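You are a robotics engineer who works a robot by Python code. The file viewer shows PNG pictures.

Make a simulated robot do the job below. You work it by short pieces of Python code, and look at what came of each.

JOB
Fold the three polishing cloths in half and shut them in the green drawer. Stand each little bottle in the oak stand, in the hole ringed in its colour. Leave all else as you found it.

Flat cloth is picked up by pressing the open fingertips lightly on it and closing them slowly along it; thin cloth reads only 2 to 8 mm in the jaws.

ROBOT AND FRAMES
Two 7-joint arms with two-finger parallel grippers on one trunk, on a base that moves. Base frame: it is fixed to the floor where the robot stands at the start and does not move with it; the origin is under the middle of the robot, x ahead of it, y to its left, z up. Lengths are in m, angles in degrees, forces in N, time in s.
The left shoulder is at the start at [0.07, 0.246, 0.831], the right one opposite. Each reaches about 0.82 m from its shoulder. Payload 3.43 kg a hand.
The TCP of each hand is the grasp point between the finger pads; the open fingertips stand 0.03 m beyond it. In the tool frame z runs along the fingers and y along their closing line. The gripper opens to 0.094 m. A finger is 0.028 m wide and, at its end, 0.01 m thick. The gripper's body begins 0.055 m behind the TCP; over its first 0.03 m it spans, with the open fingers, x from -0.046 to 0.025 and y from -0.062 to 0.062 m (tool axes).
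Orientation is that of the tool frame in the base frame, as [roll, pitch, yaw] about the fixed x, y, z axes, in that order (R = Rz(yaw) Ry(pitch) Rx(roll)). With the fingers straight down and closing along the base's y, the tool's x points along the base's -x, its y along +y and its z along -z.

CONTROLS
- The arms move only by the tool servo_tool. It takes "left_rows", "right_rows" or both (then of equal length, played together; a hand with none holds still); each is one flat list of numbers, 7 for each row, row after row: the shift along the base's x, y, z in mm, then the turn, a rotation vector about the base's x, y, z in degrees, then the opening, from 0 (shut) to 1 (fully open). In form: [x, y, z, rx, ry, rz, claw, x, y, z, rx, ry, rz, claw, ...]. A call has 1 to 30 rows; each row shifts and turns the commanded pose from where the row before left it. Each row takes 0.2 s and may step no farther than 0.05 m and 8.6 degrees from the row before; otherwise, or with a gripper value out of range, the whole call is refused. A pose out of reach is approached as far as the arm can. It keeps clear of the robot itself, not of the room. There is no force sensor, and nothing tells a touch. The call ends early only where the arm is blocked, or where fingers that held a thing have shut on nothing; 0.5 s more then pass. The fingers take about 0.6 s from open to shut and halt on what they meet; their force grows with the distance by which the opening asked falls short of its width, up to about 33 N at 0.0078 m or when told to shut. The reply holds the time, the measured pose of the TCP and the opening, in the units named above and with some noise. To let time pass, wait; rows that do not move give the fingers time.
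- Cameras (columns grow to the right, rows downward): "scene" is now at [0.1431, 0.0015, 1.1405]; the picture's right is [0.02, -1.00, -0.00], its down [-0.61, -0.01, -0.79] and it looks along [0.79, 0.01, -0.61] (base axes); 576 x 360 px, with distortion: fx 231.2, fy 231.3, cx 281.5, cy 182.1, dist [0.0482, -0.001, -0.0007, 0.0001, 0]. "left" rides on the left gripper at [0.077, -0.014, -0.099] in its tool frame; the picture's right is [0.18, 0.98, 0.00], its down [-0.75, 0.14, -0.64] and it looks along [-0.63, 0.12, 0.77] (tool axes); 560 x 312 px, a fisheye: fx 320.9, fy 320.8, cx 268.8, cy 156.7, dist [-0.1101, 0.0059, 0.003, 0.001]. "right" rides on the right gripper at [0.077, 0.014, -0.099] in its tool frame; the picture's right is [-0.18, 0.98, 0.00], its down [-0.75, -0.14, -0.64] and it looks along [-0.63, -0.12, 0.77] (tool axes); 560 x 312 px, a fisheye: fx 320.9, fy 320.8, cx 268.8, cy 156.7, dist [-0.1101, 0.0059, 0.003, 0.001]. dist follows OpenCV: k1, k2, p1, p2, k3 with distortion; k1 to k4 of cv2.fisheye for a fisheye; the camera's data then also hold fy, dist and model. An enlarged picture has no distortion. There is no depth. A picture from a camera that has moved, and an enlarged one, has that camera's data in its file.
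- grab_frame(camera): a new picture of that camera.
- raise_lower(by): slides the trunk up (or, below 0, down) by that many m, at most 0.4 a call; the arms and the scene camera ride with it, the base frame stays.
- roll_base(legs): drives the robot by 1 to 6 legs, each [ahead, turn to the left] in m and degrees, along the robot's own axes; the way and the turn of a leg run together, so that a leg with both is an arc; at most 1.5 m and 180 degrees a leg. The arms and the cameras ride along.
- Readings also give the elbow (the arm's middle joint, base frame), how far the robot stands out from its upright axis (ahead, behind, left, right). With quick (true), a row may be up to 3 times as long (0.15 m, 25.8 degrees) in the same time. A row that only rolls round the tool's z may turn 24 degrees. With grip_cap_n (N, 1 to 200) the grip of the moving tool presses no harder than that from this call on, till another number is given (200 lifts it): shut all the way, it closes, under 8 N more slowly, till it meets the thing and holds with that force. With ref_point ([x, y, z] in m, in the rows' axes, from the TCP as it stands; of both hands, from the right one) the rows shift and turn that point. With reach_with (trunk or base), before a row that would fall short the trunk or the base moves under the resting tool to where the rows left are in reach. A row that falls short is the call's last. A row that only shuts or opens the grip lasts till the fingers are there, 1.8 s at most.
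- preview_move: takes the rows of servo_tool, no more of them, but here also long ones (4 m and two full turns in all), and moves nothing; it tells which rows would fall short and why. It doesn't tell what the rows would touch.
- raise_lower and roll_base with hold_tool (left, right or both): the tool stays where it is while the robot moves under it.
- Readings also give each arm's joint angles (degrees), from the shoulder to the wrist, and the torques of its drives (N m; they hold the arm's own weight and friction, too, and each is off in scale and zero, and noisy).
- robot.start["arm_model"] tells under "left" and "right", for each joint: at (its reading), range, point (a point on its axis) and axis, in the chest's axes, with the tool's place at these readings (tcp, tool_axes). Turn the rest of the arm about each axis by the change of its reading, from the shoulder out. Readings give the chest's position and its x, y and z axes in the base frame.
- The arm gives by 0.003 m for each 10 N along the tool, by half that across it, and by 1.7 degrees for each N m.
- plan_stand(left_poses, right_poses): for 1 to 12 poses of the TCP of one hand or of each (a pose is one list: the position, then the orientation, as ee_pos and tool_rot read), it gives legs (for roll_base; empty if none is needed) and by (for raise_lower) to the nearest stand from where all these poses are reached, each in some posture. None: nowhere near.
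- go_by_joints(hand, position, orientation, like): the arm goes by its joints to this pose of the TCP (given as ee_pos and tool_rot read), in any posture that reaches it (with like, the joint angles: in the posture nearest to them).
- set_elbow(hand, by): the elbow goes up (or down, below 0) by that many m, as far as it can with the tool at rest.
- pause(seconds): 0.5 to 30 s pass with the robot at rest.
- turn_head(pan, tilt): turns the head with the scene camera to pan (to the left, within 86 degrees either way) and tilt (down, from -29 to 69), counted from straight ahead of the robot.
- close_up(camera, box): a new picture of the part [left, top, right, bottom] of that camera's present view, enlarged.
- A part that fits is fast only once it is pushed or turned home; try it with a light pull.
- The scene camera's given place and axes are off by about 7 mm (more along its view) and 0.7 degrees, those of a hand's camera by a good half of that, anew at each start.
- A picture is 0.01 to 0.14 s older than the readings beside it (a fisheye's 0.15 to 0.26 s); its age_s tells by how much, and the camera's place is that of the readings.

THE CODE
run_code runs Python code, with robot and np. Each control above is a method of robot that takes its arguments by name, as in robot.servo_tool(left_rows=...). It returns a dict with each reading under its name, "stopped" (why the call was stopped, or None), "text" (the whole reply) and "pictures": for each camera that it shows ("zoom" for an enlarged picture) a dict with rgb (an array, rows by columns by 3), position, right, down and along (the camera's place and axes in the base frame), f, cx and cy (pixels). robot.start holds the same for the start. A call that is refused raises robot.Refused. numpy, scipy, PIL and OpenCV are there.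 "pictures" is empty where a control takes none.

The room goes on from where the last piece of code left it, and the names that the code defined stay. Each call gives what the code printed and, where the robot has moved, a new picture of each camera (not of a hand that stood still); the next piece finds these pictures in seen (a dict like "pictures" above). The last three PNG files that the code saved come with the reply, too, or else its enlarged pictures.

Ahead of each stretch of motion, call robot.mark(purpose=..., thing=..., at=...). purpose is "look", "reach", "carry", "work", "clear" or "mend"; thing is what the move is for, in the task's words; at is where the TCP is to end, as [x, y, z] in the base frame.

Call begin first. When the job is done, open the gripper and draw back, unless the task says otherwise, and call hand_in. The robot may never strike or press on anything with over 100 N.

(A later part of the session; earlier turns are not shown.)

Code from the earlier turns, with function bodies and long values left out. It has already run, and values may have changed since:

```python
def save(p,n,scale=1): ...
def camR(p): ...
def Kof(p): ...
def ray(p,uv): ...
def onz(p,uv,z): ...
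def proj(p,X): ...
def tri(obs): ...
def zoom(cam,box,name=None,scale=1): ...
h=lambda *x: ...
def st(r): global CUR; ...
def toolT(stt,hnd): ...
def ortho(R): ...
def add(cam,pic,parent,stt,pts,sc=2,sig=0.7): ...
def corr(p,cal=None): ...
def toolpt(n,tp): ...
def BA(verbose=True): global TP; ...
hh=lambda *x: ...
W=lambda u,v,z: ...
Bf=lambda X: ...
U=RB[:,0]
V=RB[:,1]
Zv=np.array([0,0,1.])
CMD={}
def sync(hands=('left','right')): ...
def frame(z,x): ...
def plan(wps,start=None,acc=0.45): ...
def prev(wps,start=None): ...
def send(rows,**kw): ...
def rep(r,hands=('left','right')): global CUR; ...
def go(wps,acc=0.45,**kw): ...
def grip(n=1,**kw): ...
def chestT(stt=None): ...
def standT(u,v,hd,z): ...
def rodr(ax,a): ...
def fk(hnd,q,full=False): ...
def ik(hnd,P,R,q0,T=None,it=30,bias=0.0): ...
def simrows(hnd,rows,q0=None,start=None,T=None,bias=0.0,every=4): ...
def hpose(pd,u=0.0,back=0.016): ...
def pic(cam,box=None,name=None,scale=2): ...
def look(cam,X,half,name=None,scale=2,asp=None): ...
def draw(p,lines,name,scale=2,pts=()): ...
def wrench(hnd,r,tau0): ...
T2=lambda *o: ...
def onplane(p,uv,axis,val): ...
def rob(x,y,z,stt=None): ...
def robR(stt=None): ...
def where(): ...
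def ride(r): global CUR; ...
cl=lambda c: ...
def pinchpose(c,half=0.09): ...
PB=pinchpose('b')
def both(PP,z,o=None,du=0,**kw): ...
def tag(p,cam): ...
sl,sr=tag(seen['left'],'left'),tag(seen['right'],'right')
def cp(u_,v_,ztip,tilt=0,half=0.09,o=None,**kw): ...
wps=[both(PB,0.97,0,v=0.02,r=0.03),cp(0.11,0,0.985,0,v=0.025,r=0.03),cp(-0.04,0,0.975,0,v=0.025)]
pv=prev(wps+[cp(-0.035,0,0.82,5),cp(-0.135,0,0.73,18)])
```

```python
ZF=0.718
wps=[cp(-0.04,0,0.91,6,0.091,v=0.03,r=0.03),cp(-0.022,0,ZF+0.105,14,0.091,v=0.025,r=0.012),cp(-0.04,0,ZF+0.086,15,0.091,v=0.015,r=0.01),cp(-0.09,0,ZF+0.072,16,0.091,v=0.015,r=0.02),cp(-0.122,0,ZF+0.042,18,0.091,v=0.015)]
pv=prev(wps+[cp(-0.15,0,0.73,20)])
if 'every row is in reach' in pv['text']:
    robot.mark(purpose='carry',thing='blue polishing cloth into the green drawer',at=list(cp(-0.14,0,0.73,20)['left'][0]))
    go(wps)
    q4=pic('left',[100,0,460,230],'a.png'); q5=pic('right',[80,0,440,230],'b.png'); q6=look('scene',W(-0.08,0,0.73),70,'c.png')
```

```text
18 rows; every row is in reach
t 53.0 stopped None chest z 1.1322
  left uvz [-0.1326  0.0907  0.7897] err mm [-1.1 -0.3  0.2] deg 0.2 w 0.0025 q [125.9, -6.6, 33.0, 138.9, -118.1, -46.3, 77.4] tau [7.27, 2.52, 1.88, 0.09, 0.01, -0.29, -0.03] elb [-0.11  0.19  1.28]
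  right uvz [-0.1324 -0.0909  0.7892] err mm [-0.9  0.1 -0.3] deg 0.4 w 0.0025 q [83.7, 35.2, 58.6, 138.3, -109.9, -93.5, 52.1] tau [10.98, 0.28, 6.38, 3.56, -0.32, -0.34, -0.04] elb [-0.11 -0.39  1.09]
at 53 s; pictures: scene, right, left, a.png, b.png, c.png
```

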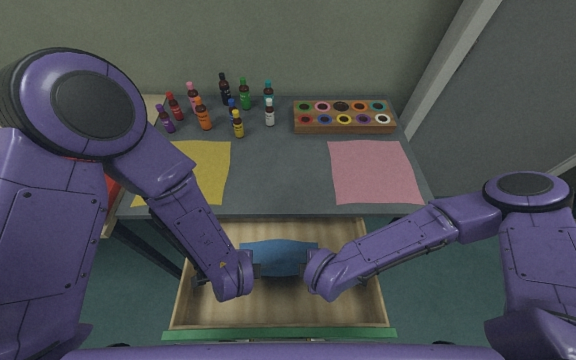

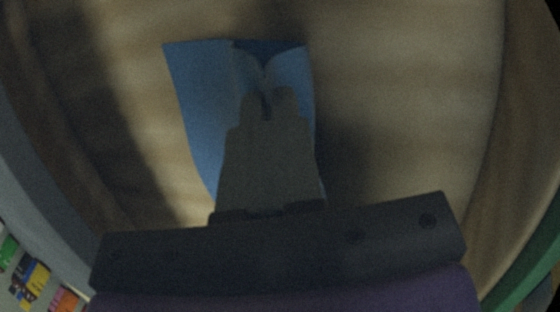

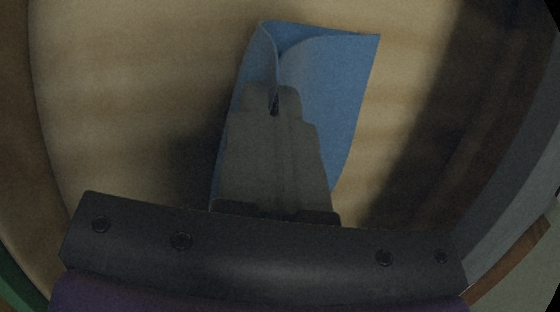

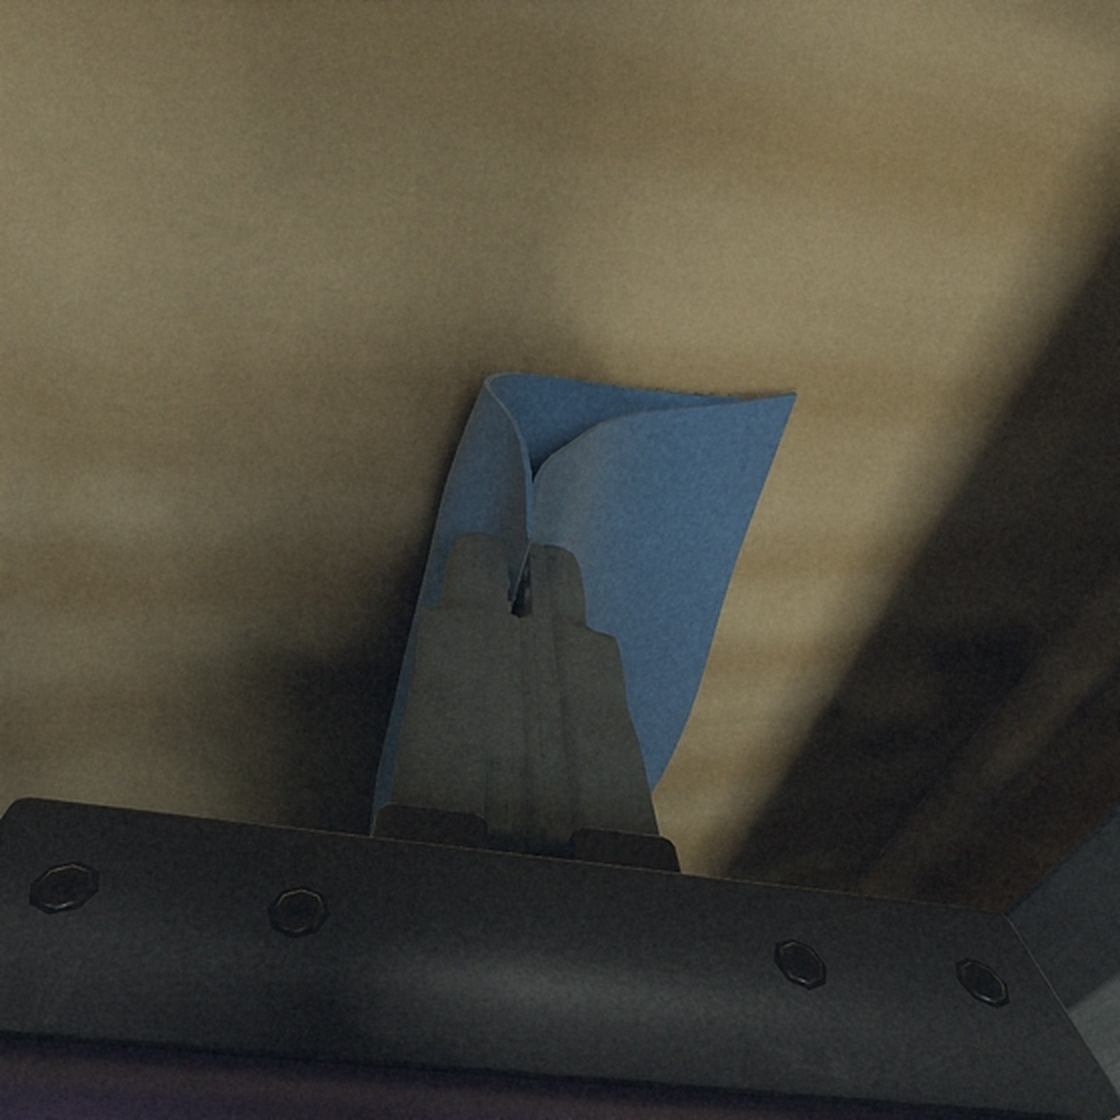

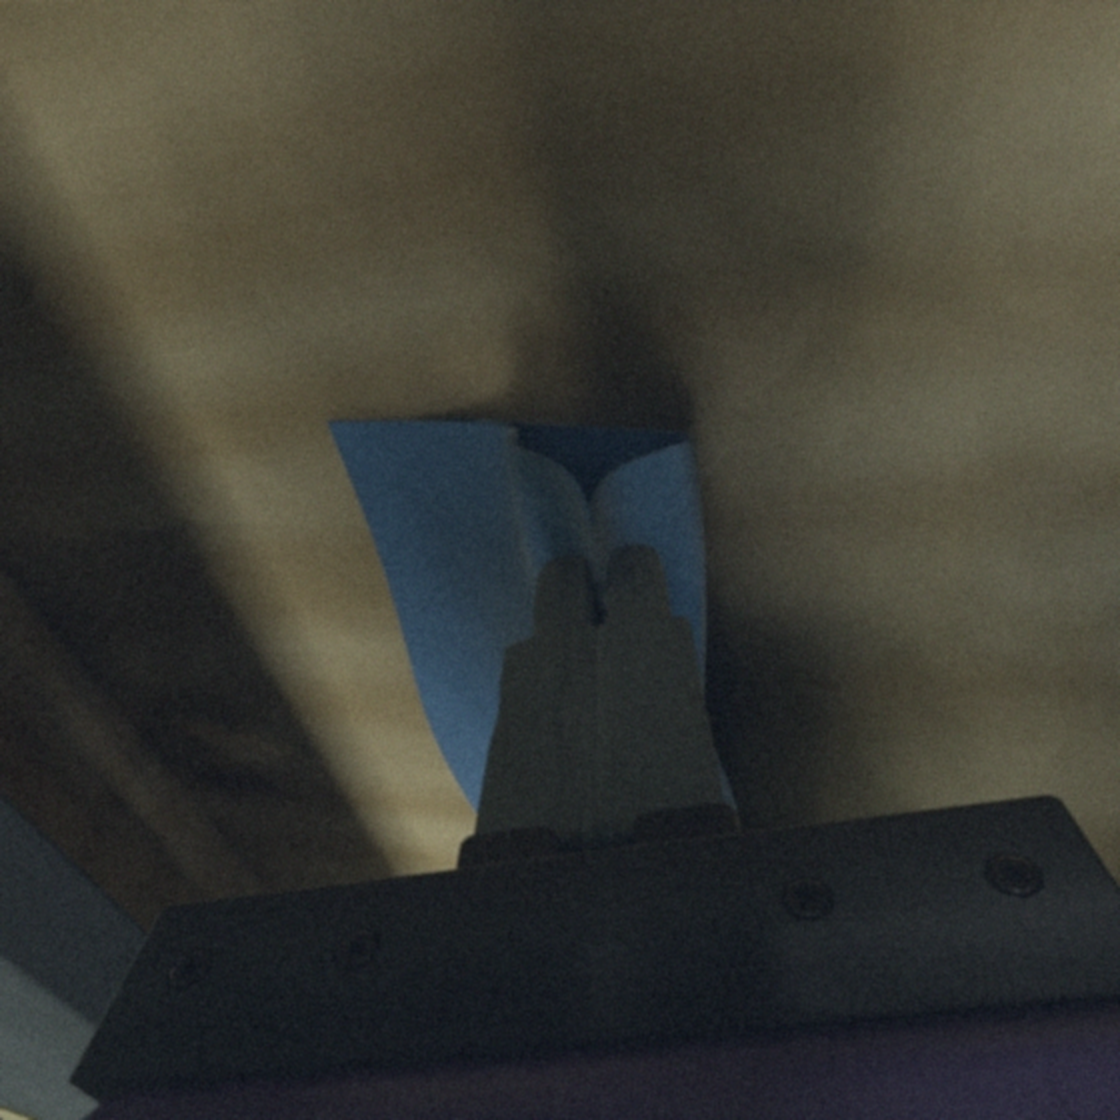

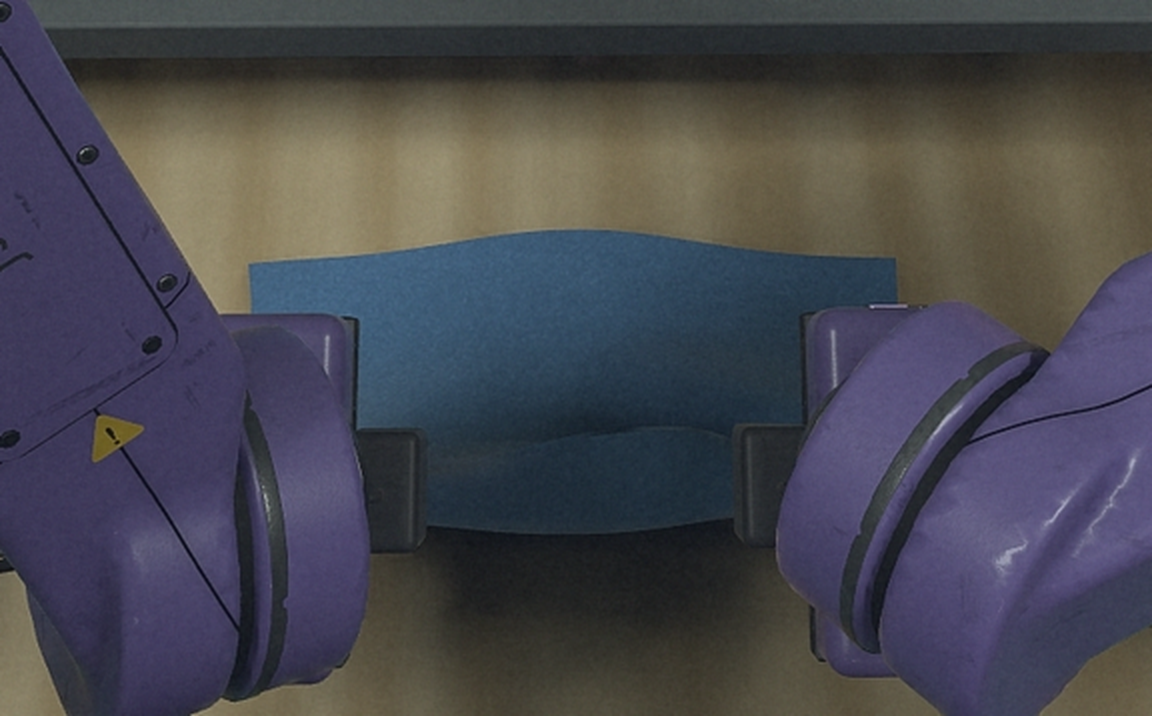

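```python
print(T2((q4,(796,393)),(q6,(249,264))),T2((q5,(329,420)),(q6,(896,257))))
print(onplane(q6,hh(570,229),2,0.722),onplane(q6,hh(570,534),2,0.735))
print('bottom layer side edge L',[onplane(q4,hh(*uv),1,0.124) for uv in[(700,394),(600,383),(500,374),(487,384),(520,440),(533,482),(600,422),(700,404)]])
q7=pic('left',[250,5,400,95],'a.png'); q8=pic('right',[150,20,320,110],'b.png')
```

```text
(array([-0.0366,  0.1266,  0.7179]), array([0.0006, 0.0006])) (array([-0.0356, -0.1226,  0.7166]), array([0.0001, 0.0001]))
[-0.0256  0.0031  0.722 ] [-0.1406  0.0034  0.735 ]
bottom layer side edge L [array([-0.0635,  0.124 ,  0.717 ]), array([-0.0912,  0.124 ,  0.7171]), array([-0.1165,  0.124 ,  0.7188]), array([-0.122 ,  0.124 ,  0.7269]), array([-0.1251,  0.124 ,  0.7574]), array([-0.129 ,  0.124 ,  0.7751]), array([-0.1033,  0.124 ,  0.7441]), array([-0.0683,  0.124 ,  0.7251])]
at 53 s; pictures: a.png, b.png
```

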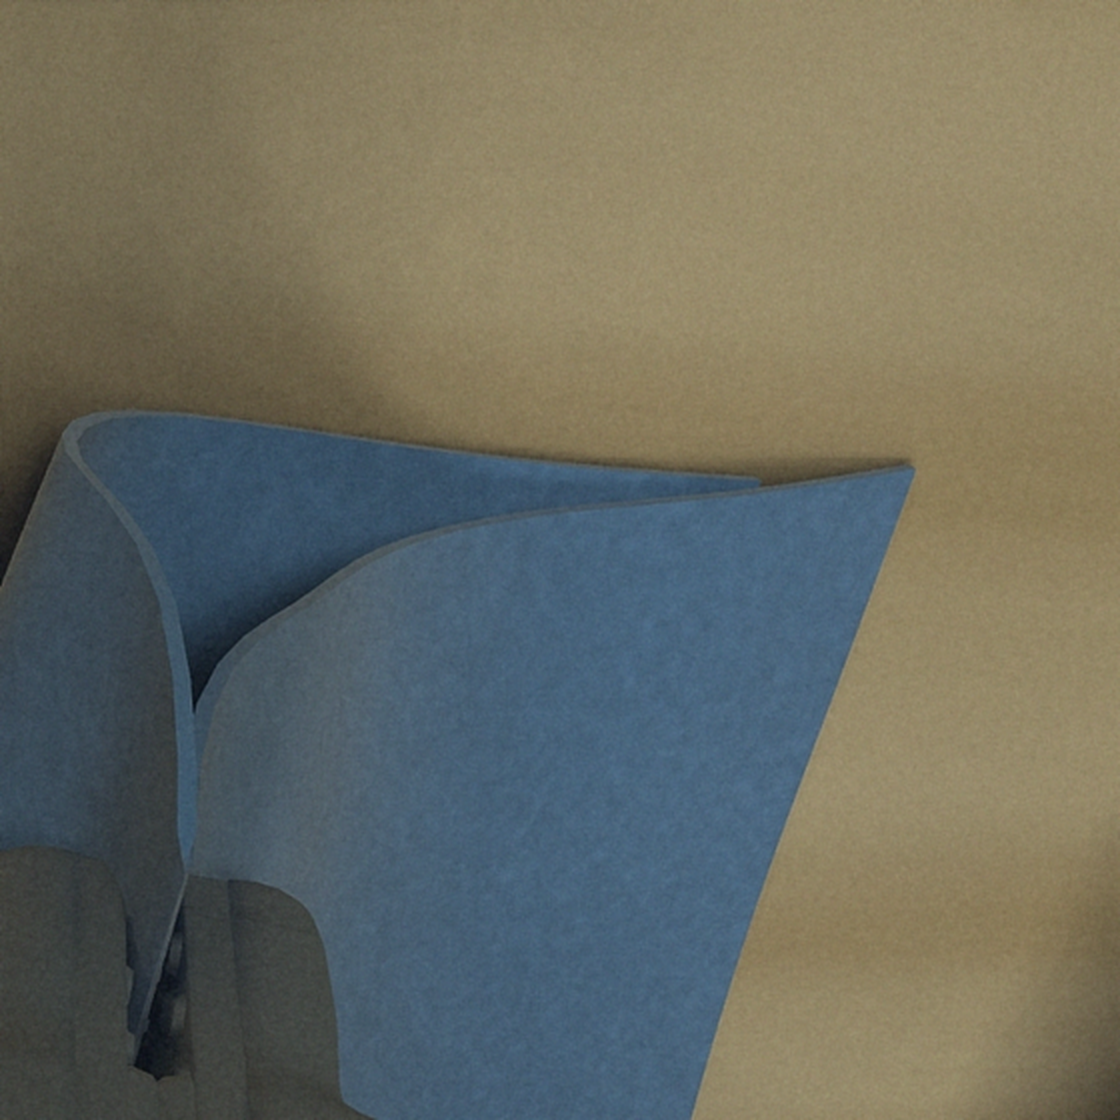

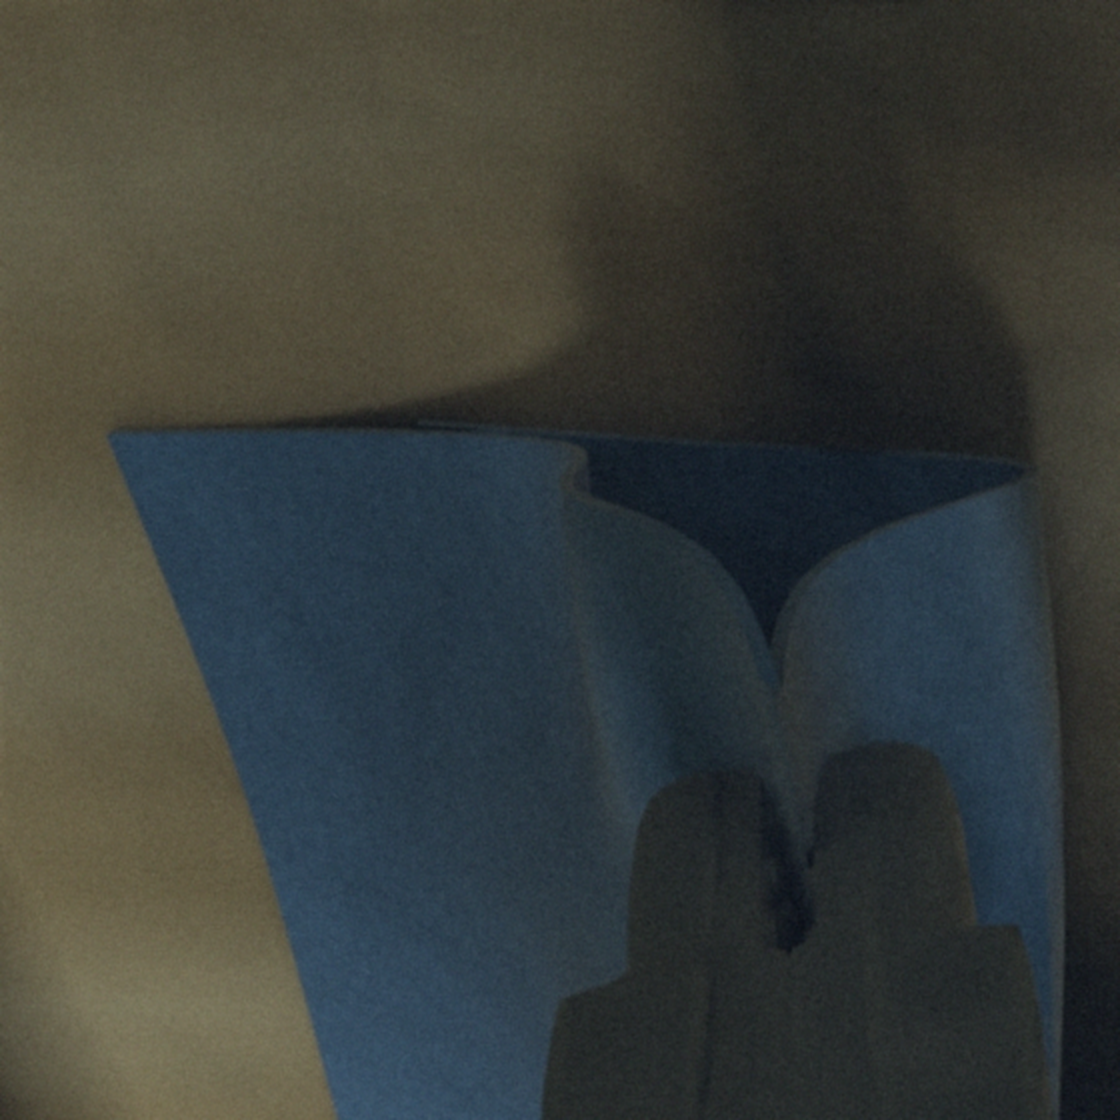

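```python
ZF=0.716
wps=[cp(-0.150,0,ZF+0.018,14,0.091,v=0.012,r=0.01),cp(-0.172,0,ZF+0.010,11,0.091,v=0.01)]
pv=prev(wps)
if 'every row is in reach' in pv['text']:
    go(wps)
    q4=pic('left',[180,0,460,160],'a.png'); q5=pic('right',[80,0,360,160],'b.png'); q6=look('scene',W(-0.11,0,0.73),70,'c.png')
```

```text
6 rows; every row is in reach
t 54.9 stopped None chest z 1.1324
  left uvz [-0.1783  0.0901  0.7573] err mm [-0.4 -0.9  0.9] deg 0.3 w 0.0025 q [117.4, -8.3, 32.2, 138.2, -120.5, -46.9, 80.5] tau [6.15, 1.96, 0.85, 1.51, 0.32, -0.05, -0.08] elb [-0.09  0.19  1.24]
  right uvz [-0.1787 -0.0901  0.7562] err mm [-0.8  0.9 -0.2] deg 0.3 w 0.0025 q [78.2, 33.1, 55.7, 137.5, -111.7, -91.1, 53.5] tau [10.16, 1.23, 4.73, 4.11, 0.19, -0.26, -0.02] elb [-0.11 -0.39  1.06]
at 55 s; pictures: scene, right, left, a.png, b.png, c.png
```

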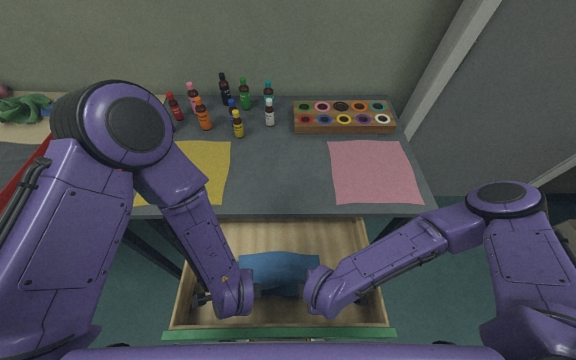

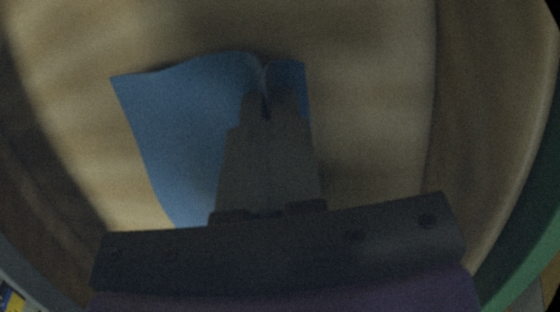

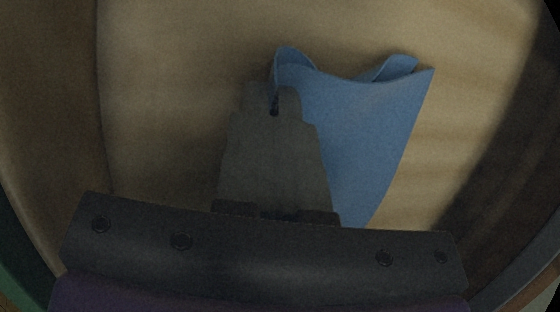

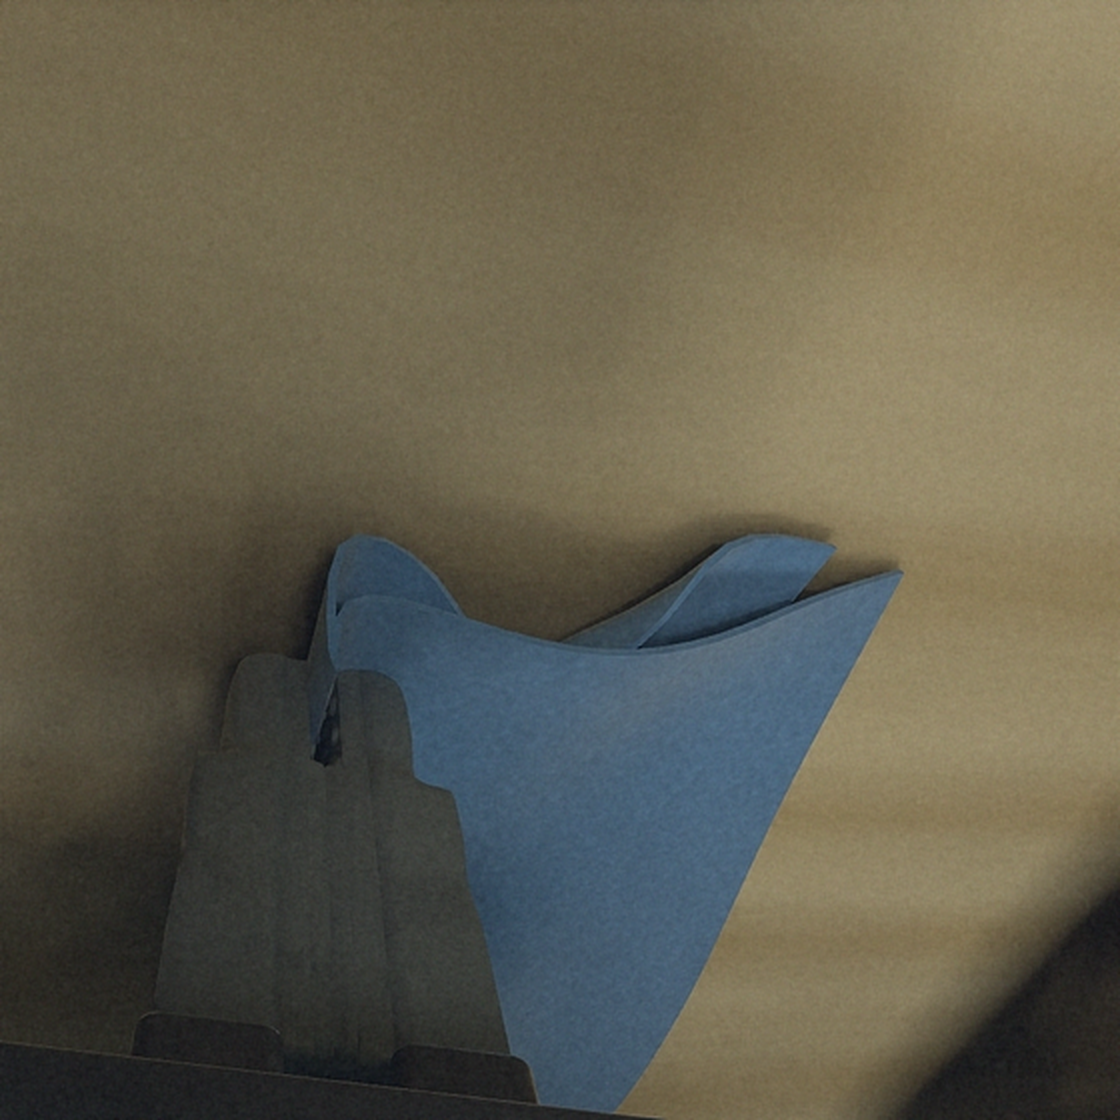

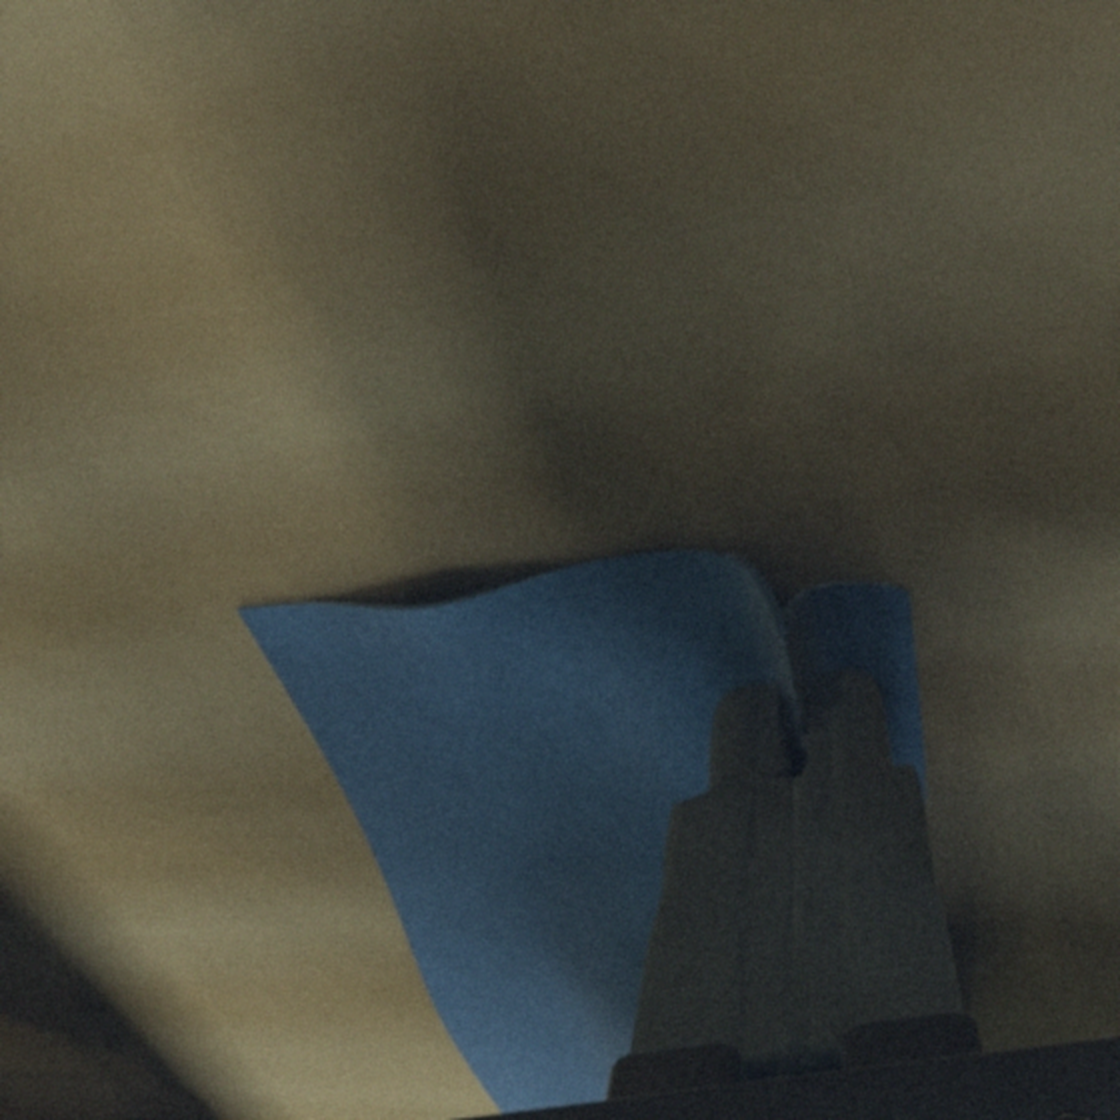

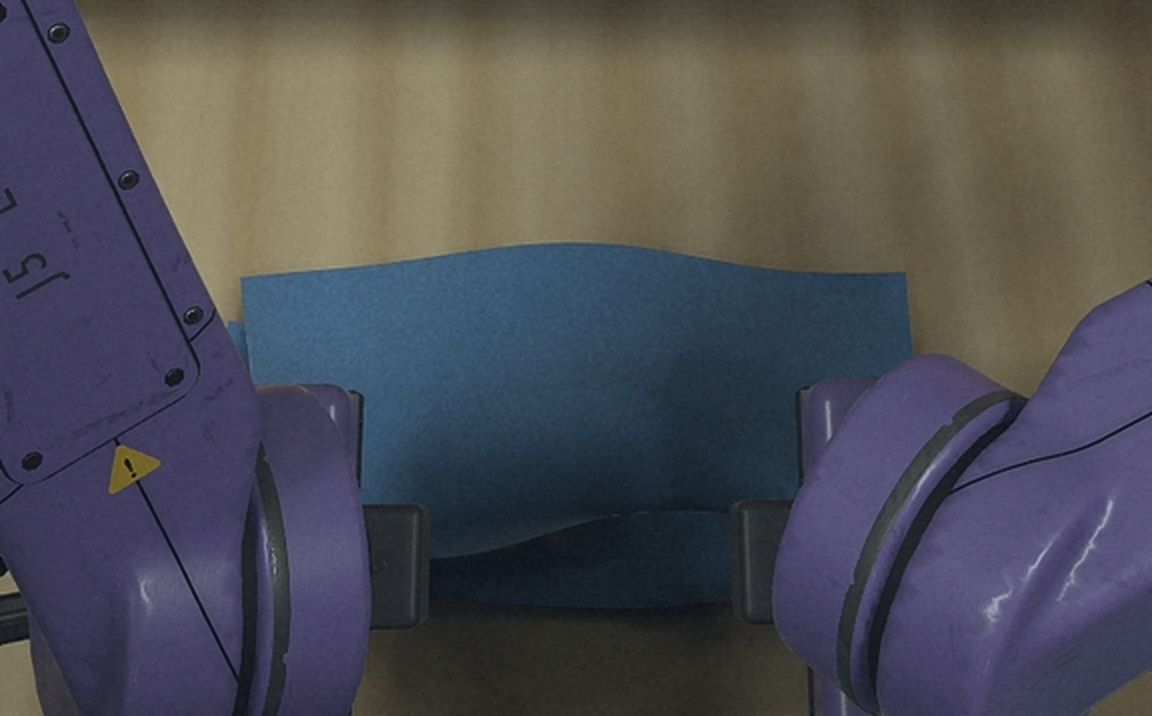

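```python
wps=[cp(-0.15,0.02,0.79,-5,0.091,v=0.025,r=0.03),cp(-0.165,0.108,0.845,-33,0.091,v=0.025)]
lay=[cp(-0.205,0.108,ZF+0.098,-35,0.091,v=0.015,r=0.008),cp(-0.188,0.108,ZF+0.078,-42,0.091,v=0.012,r=0.008),cp(-0.173,0.108,ZF+0.058,-44,0.091,v=0.012,r=0.008),cp(-0.162,0.108,ZF+0.035,-40,0.091,v=0.012)]
pv=prev(wps+lay)
rows,_=plan(wps+lay); simrows('left',rows['left'],every=3); simrows('right',rows['right'],every=3)
```

```text
19 rows; every row is in reach
0 [-0.17  0.09  0.76] [ 120.   -7.   32.  138. -119.  -43.   76.] 0.0 [-0.1   0.19  1.25]
3 [-0.15  0.12  0.82] [133.   6.  29. 137. -63. -28.   5.] 0.0 [-0.13  0.26  1.31]
6 [-0.15  0.18  0.86] [131.  31.  26. 131. -33. -61. -21.] 0.0 [-0.15  0.38  1.28]
9 [-0.17  0.2   0.86] [130.  35.  24. 130. -28. -68. -24.] 0.0 [-0.15  0.4   1.27]
12 [-0.18  0.2   0.83] [122.  33.  24. 126. -28. -67. -26.] 0.0 [-0.13  0.39  1.24]
15 [-0.16  0.2   0.8 ] [113.  31.  26. 115. -22. -73. -30.] 0.0 [-0.11  0.38  1.21]
18 [-0.14  0.2   0.77] [110.  29.  27. 112. -26. -69. -31.] 0.0 [-0.1   0.37  1.2 ]
0 [-0.17 -0.09  0.76] [  80.   33.   57.  137. -108.  -90.   51.] 0.0 [-0.11 -0.39  1.07]
3 [-0.15 -0.07  0.82] [ 88.  33.  68. 130. -75. -87.  33.] 0.0 [-0.1  -0.38  1.11]
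6 [-0.15 -0.    0.86] [ 87.  22.  75. 113. -45. -92.  23.] 0.0 [-0.08 -0.33  1.11]
9 [-0.17  0.02  0.86] [ 85.  17.  76. 108. -38. -93.  22.] 0.0 [-0.08 -0.31  1.1 ]
12 [-0.18  0.02  0.83] [ 80.  17.  74. 105. -38. -92.  19.] 0.0 [-0.08 -0.3   1.07]
15 [-0.16  0.02  0.8 ] [ 76.  15.  73.  95. -33. -96.  13.] 0.0 [-0.08 -0.29  1.05]
18 [-0.14  0.02  0.77] [ 74.  13.  73.  92. -38. -94.  10.] 0.0 [-0.08 -0.29  1.04]
at 55 s; pictures: scene
```

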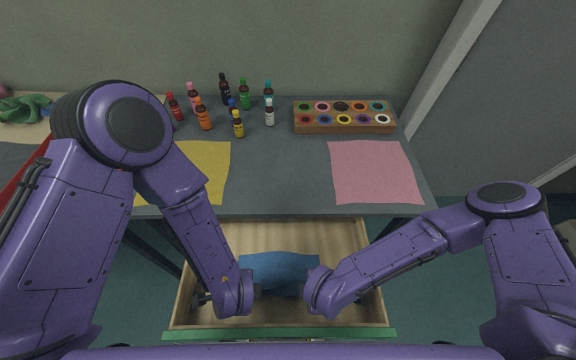

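```python
wps=[cp(-0.135,0.0,0.825,-12,0.091,v=0.025,r=0.03),cp(-0.165,0.108,0.845,-33,0.091,v=0.025)]
pv=prev(wps+lay)
if 'every row is in reach' in pv['text']:
    robot.mark(purpose='mend',thing='blue polishing cloth: lay it again, with even halves',at=list(lay[-1]['left'][0]))
    go(wps)
    q4=pic('left',[100,0,460,230],'a.png'); q5=pic('right',[80,0,440,230],'b.png'); q6=look('scene',W(-0.18,0.1,0.78),85,'c.png')
```

```text
20 rows; every row is in reach
t 57.7 stopped None chest z 1.1324
  left uvz [-0.1489  0.1989  0.8713] err mm [-0.7 -0.1  0.3] deg 0.2 w 0.0025 q [130.9, 37.1, 26.0, 127.9, -26.1, -72.9, -22.4] tau [8.48, -2.44, 3.54, -0.42, 0.22, -0.3, -0.06] elb [-0.16  0.41  1.27]
  right uvz [-0.1492  0.0168  0.8714] err mm [-1.  -0.2  0.4] deg 0.3 w 0.0025 q [87.6, 17.4, 75.8, 106.9, -35.1, -93.6, 20.8] tau [14.84, -0.38, 9.08, 1.25, 0.56, 0.19, 0.02] elb [-0.07 -0.31  1.11]
at 59 s; pictures: scene, right, left, a.png, b.png, c.png
```

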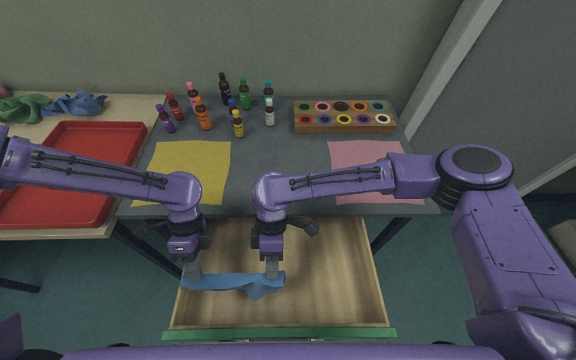

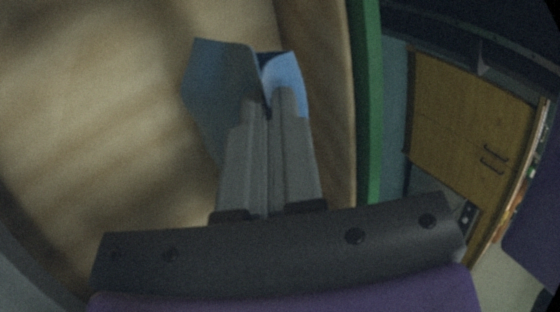

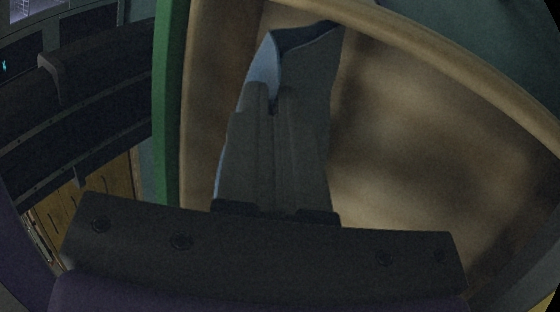

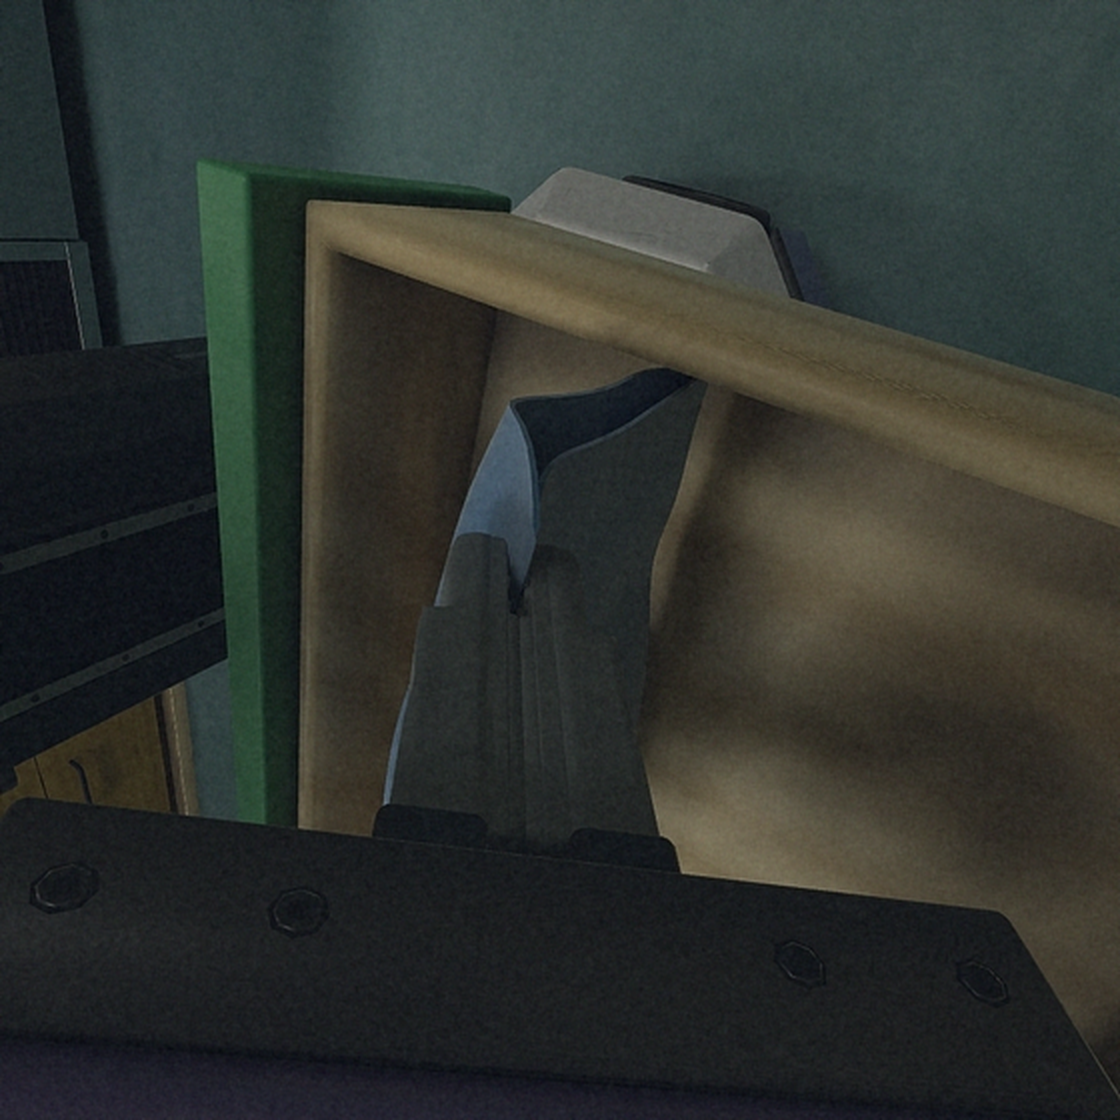

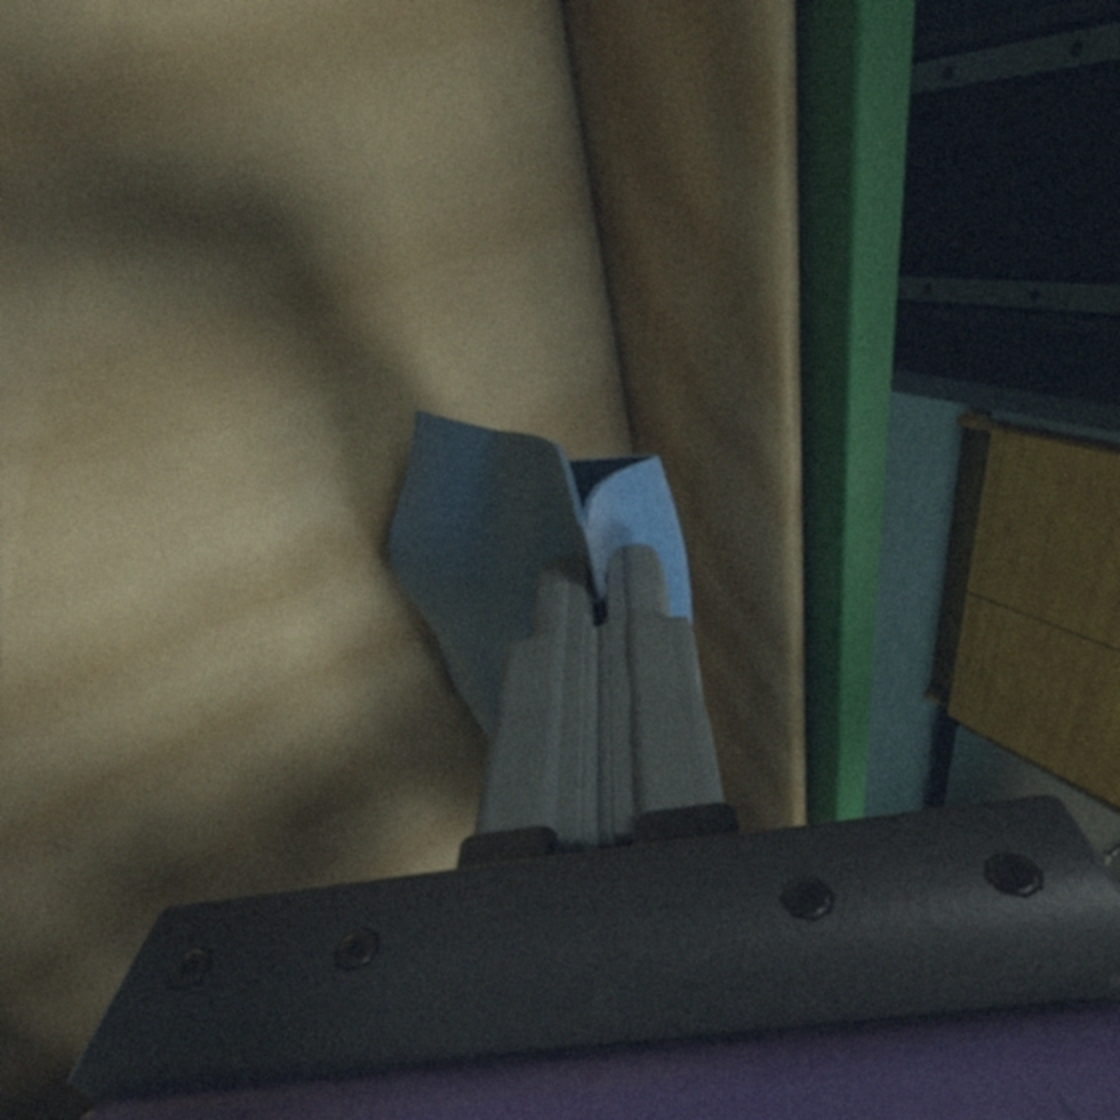

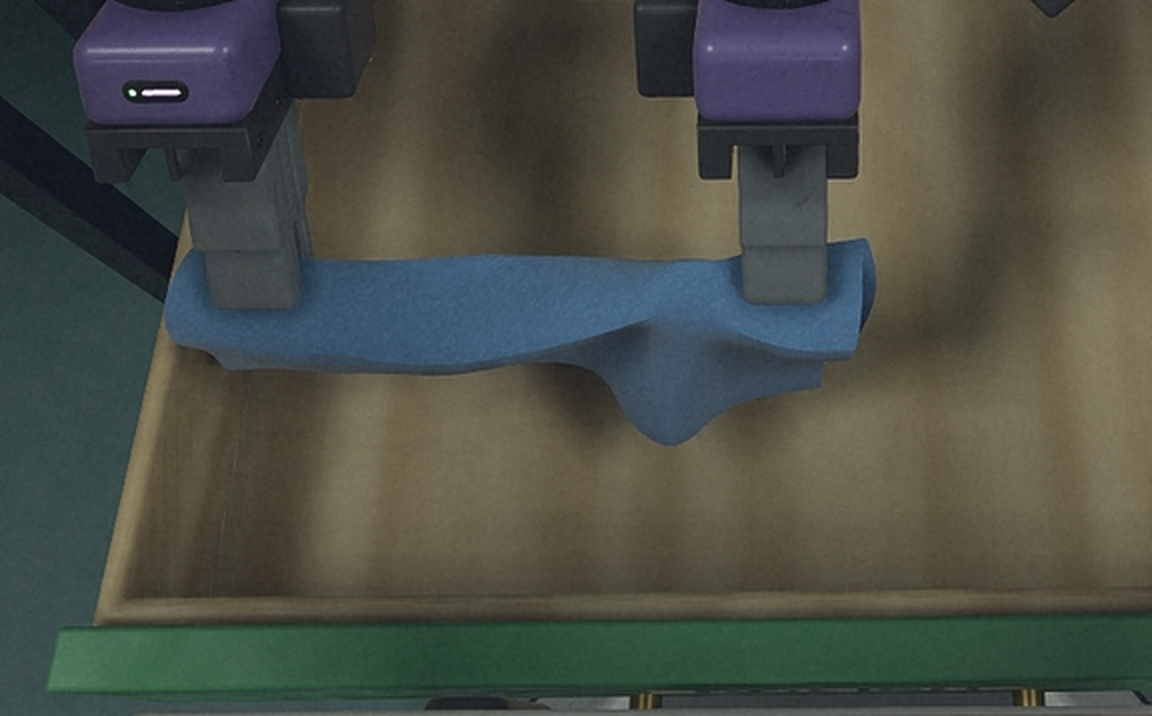

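```python
print('far layer R corner',T2((q5,(417,411)),(q6,(866,239))))
for z in (0.745,0.755): print(z,[onplane(q6,hh(*uv),2,z) for uv in[(821,387),(670,445),(224,368),(440,375)]],onplane(q5,hh(417,411),2,z),onplane(q5,hh(390,548),2,z))
print('side edge R',[onplane(q5,hh(*uv),1,-0.017) for uv in[(417,411),(500,432),(556,443),(585,520),(657,456),(572,461)]])
print('side edge L',[onplane(q4,hh(*uv),1,0.233) for uv in[(512,402),(668,368),(700,381),(555,460),(540,480)]])
print('front wall floor line',onplane(q5,hh(632,440),2,ZF),onplane(q5,hh(565,20),2,ZF),onplane(q4,hh(497,310),2,ZF),onplane(q4,hh(478,450),2,ZF))
print('inner top corner',T2((q4,(331,250)),(q6,(122,600))),T2((q4,(200,161)),(q6,(47,691))))
```

```text
far layer R corner (array([-0.1465, -0.018 ,  0.8099]), array([0.0069, 0.0069]))
0.745 [array([-0.1827,  0.0055,  0.745 ]), array([-0.2028,  0.064 ,  0.745 ]), array([-0.1736,  0.2421,  0.745 ]), array([-0.177 ,  0.1563,  0.745 ])] [-0.1682 -0.0072  0.745 ] [-0.1458  0.0275  0.745 ]
0.755 [array([-0.1845,  0.0054,  0.755 ]), array([-0.2043,  0.063 ,  0.755 ]), array([-0.1755,  0.2385,  0.755 ]), array([-0.1788,  0.154 ,  0.755 ])] [-0.1653 -0.0098  0.755 ] [-0.1439  0.0233  0.755 ]
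side edge R [array([-0.1574, -0.017 ,  0.7822]), array([-0.1625, -0.017 ,  0.8182]), array([-0.1661, -0.017 ,  0.8359]), array([-0.1518, -0.017 ,  0.8697]), array([-0.1732, -0.017 ,  0.8593]), array([-0.1632, -0.017 ,  0.8469])]
side edge L [array([-0.1803,  0.233 ,  0.8317]), array([-0.1751,  0.233 ,  0.7629]), array([-0.1653,  0.233 ,  0.7646]), array([-0.1598,  0.233 ,  0.8503]), array([-0.1569,  0.233 ,  0.8602])]
front wall floor line [-0.2566  0.0383  0.716 ] [-0.2565 -0.0853  0.716 ] [-0.2577  0.2221  0.716 ] [-0.256   0.1725  0.716 ]
inner top corner (array([-0.2564,  0.241 ,  0.8012]), array([0., 0.])) (array([-0.2825,  0.2527,  0.8175]), array([0.0004, 0.0004]))
at 59 s; pictures: none, as the robot has not moved
```

```python
def laywps(vc,h0=0.0):
    z=ZF+h0
    return [cp(-0.236,vc,z+0.112,-33,0.091,v=0.02),cp(-0.234,vc,z+0.096,-34,0.091,v=0.01,r=0.005),cp(-0.214,vc,z+0.085,-38,0.091,v=0.012,r=0.008),cp(-0.184,vc,z+0.064,-42,0.091,v=0.012,r=0.008),cp(-0.164,vc,z+0.045,-41,0.091,v=0.012,r=0.008),cp(-0.148,vc,z+0.026,-36,0.091,v=0.012)]
wps=laywps(0.106)
pv=prev(wps)
if 'every row is in reach' in pv['text']:
    go(wps[:-1])
    q4=pic('left',[100,0,460,230],'a.png'); q5=pic('right',[120,0,440,200],'b.png'); q6=look('scene',W(-0.18,0.1,0.74),85,'c.png')
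```

```text
16 rows; every row is in reach
t 61.8 stopped None chest z 1.1315
  left uvz [-0.1449  0.1969  0.7848] err mm [-1.2 -0.1  0.4] deg 0.3 w 0.0025 q [110.4, 31.0, 28.2, 113.1, -25.6, -71.3, -28.9] tau [10.1, -0.98, 2.55, -0.67, 0.22, -0.24, -0.11] elb [-0.11  0.38  1.2 ]
  right uvz [-0.1445  0.015   0.7839] err mm [-0.9  0.  -0.5] deg 0.2 w 0.0025 q [75.7, 14.0, 71.7, 92.9, -36.0, -93.9, 9.9] tau [14.55, -0.79, 8.86, 1.89, 0.56, 0.16, 0.08] elb [-0.08 -0.29  1.05]
at 62 s; pictures: scene, right, left, a.png, b.png, c.png
```

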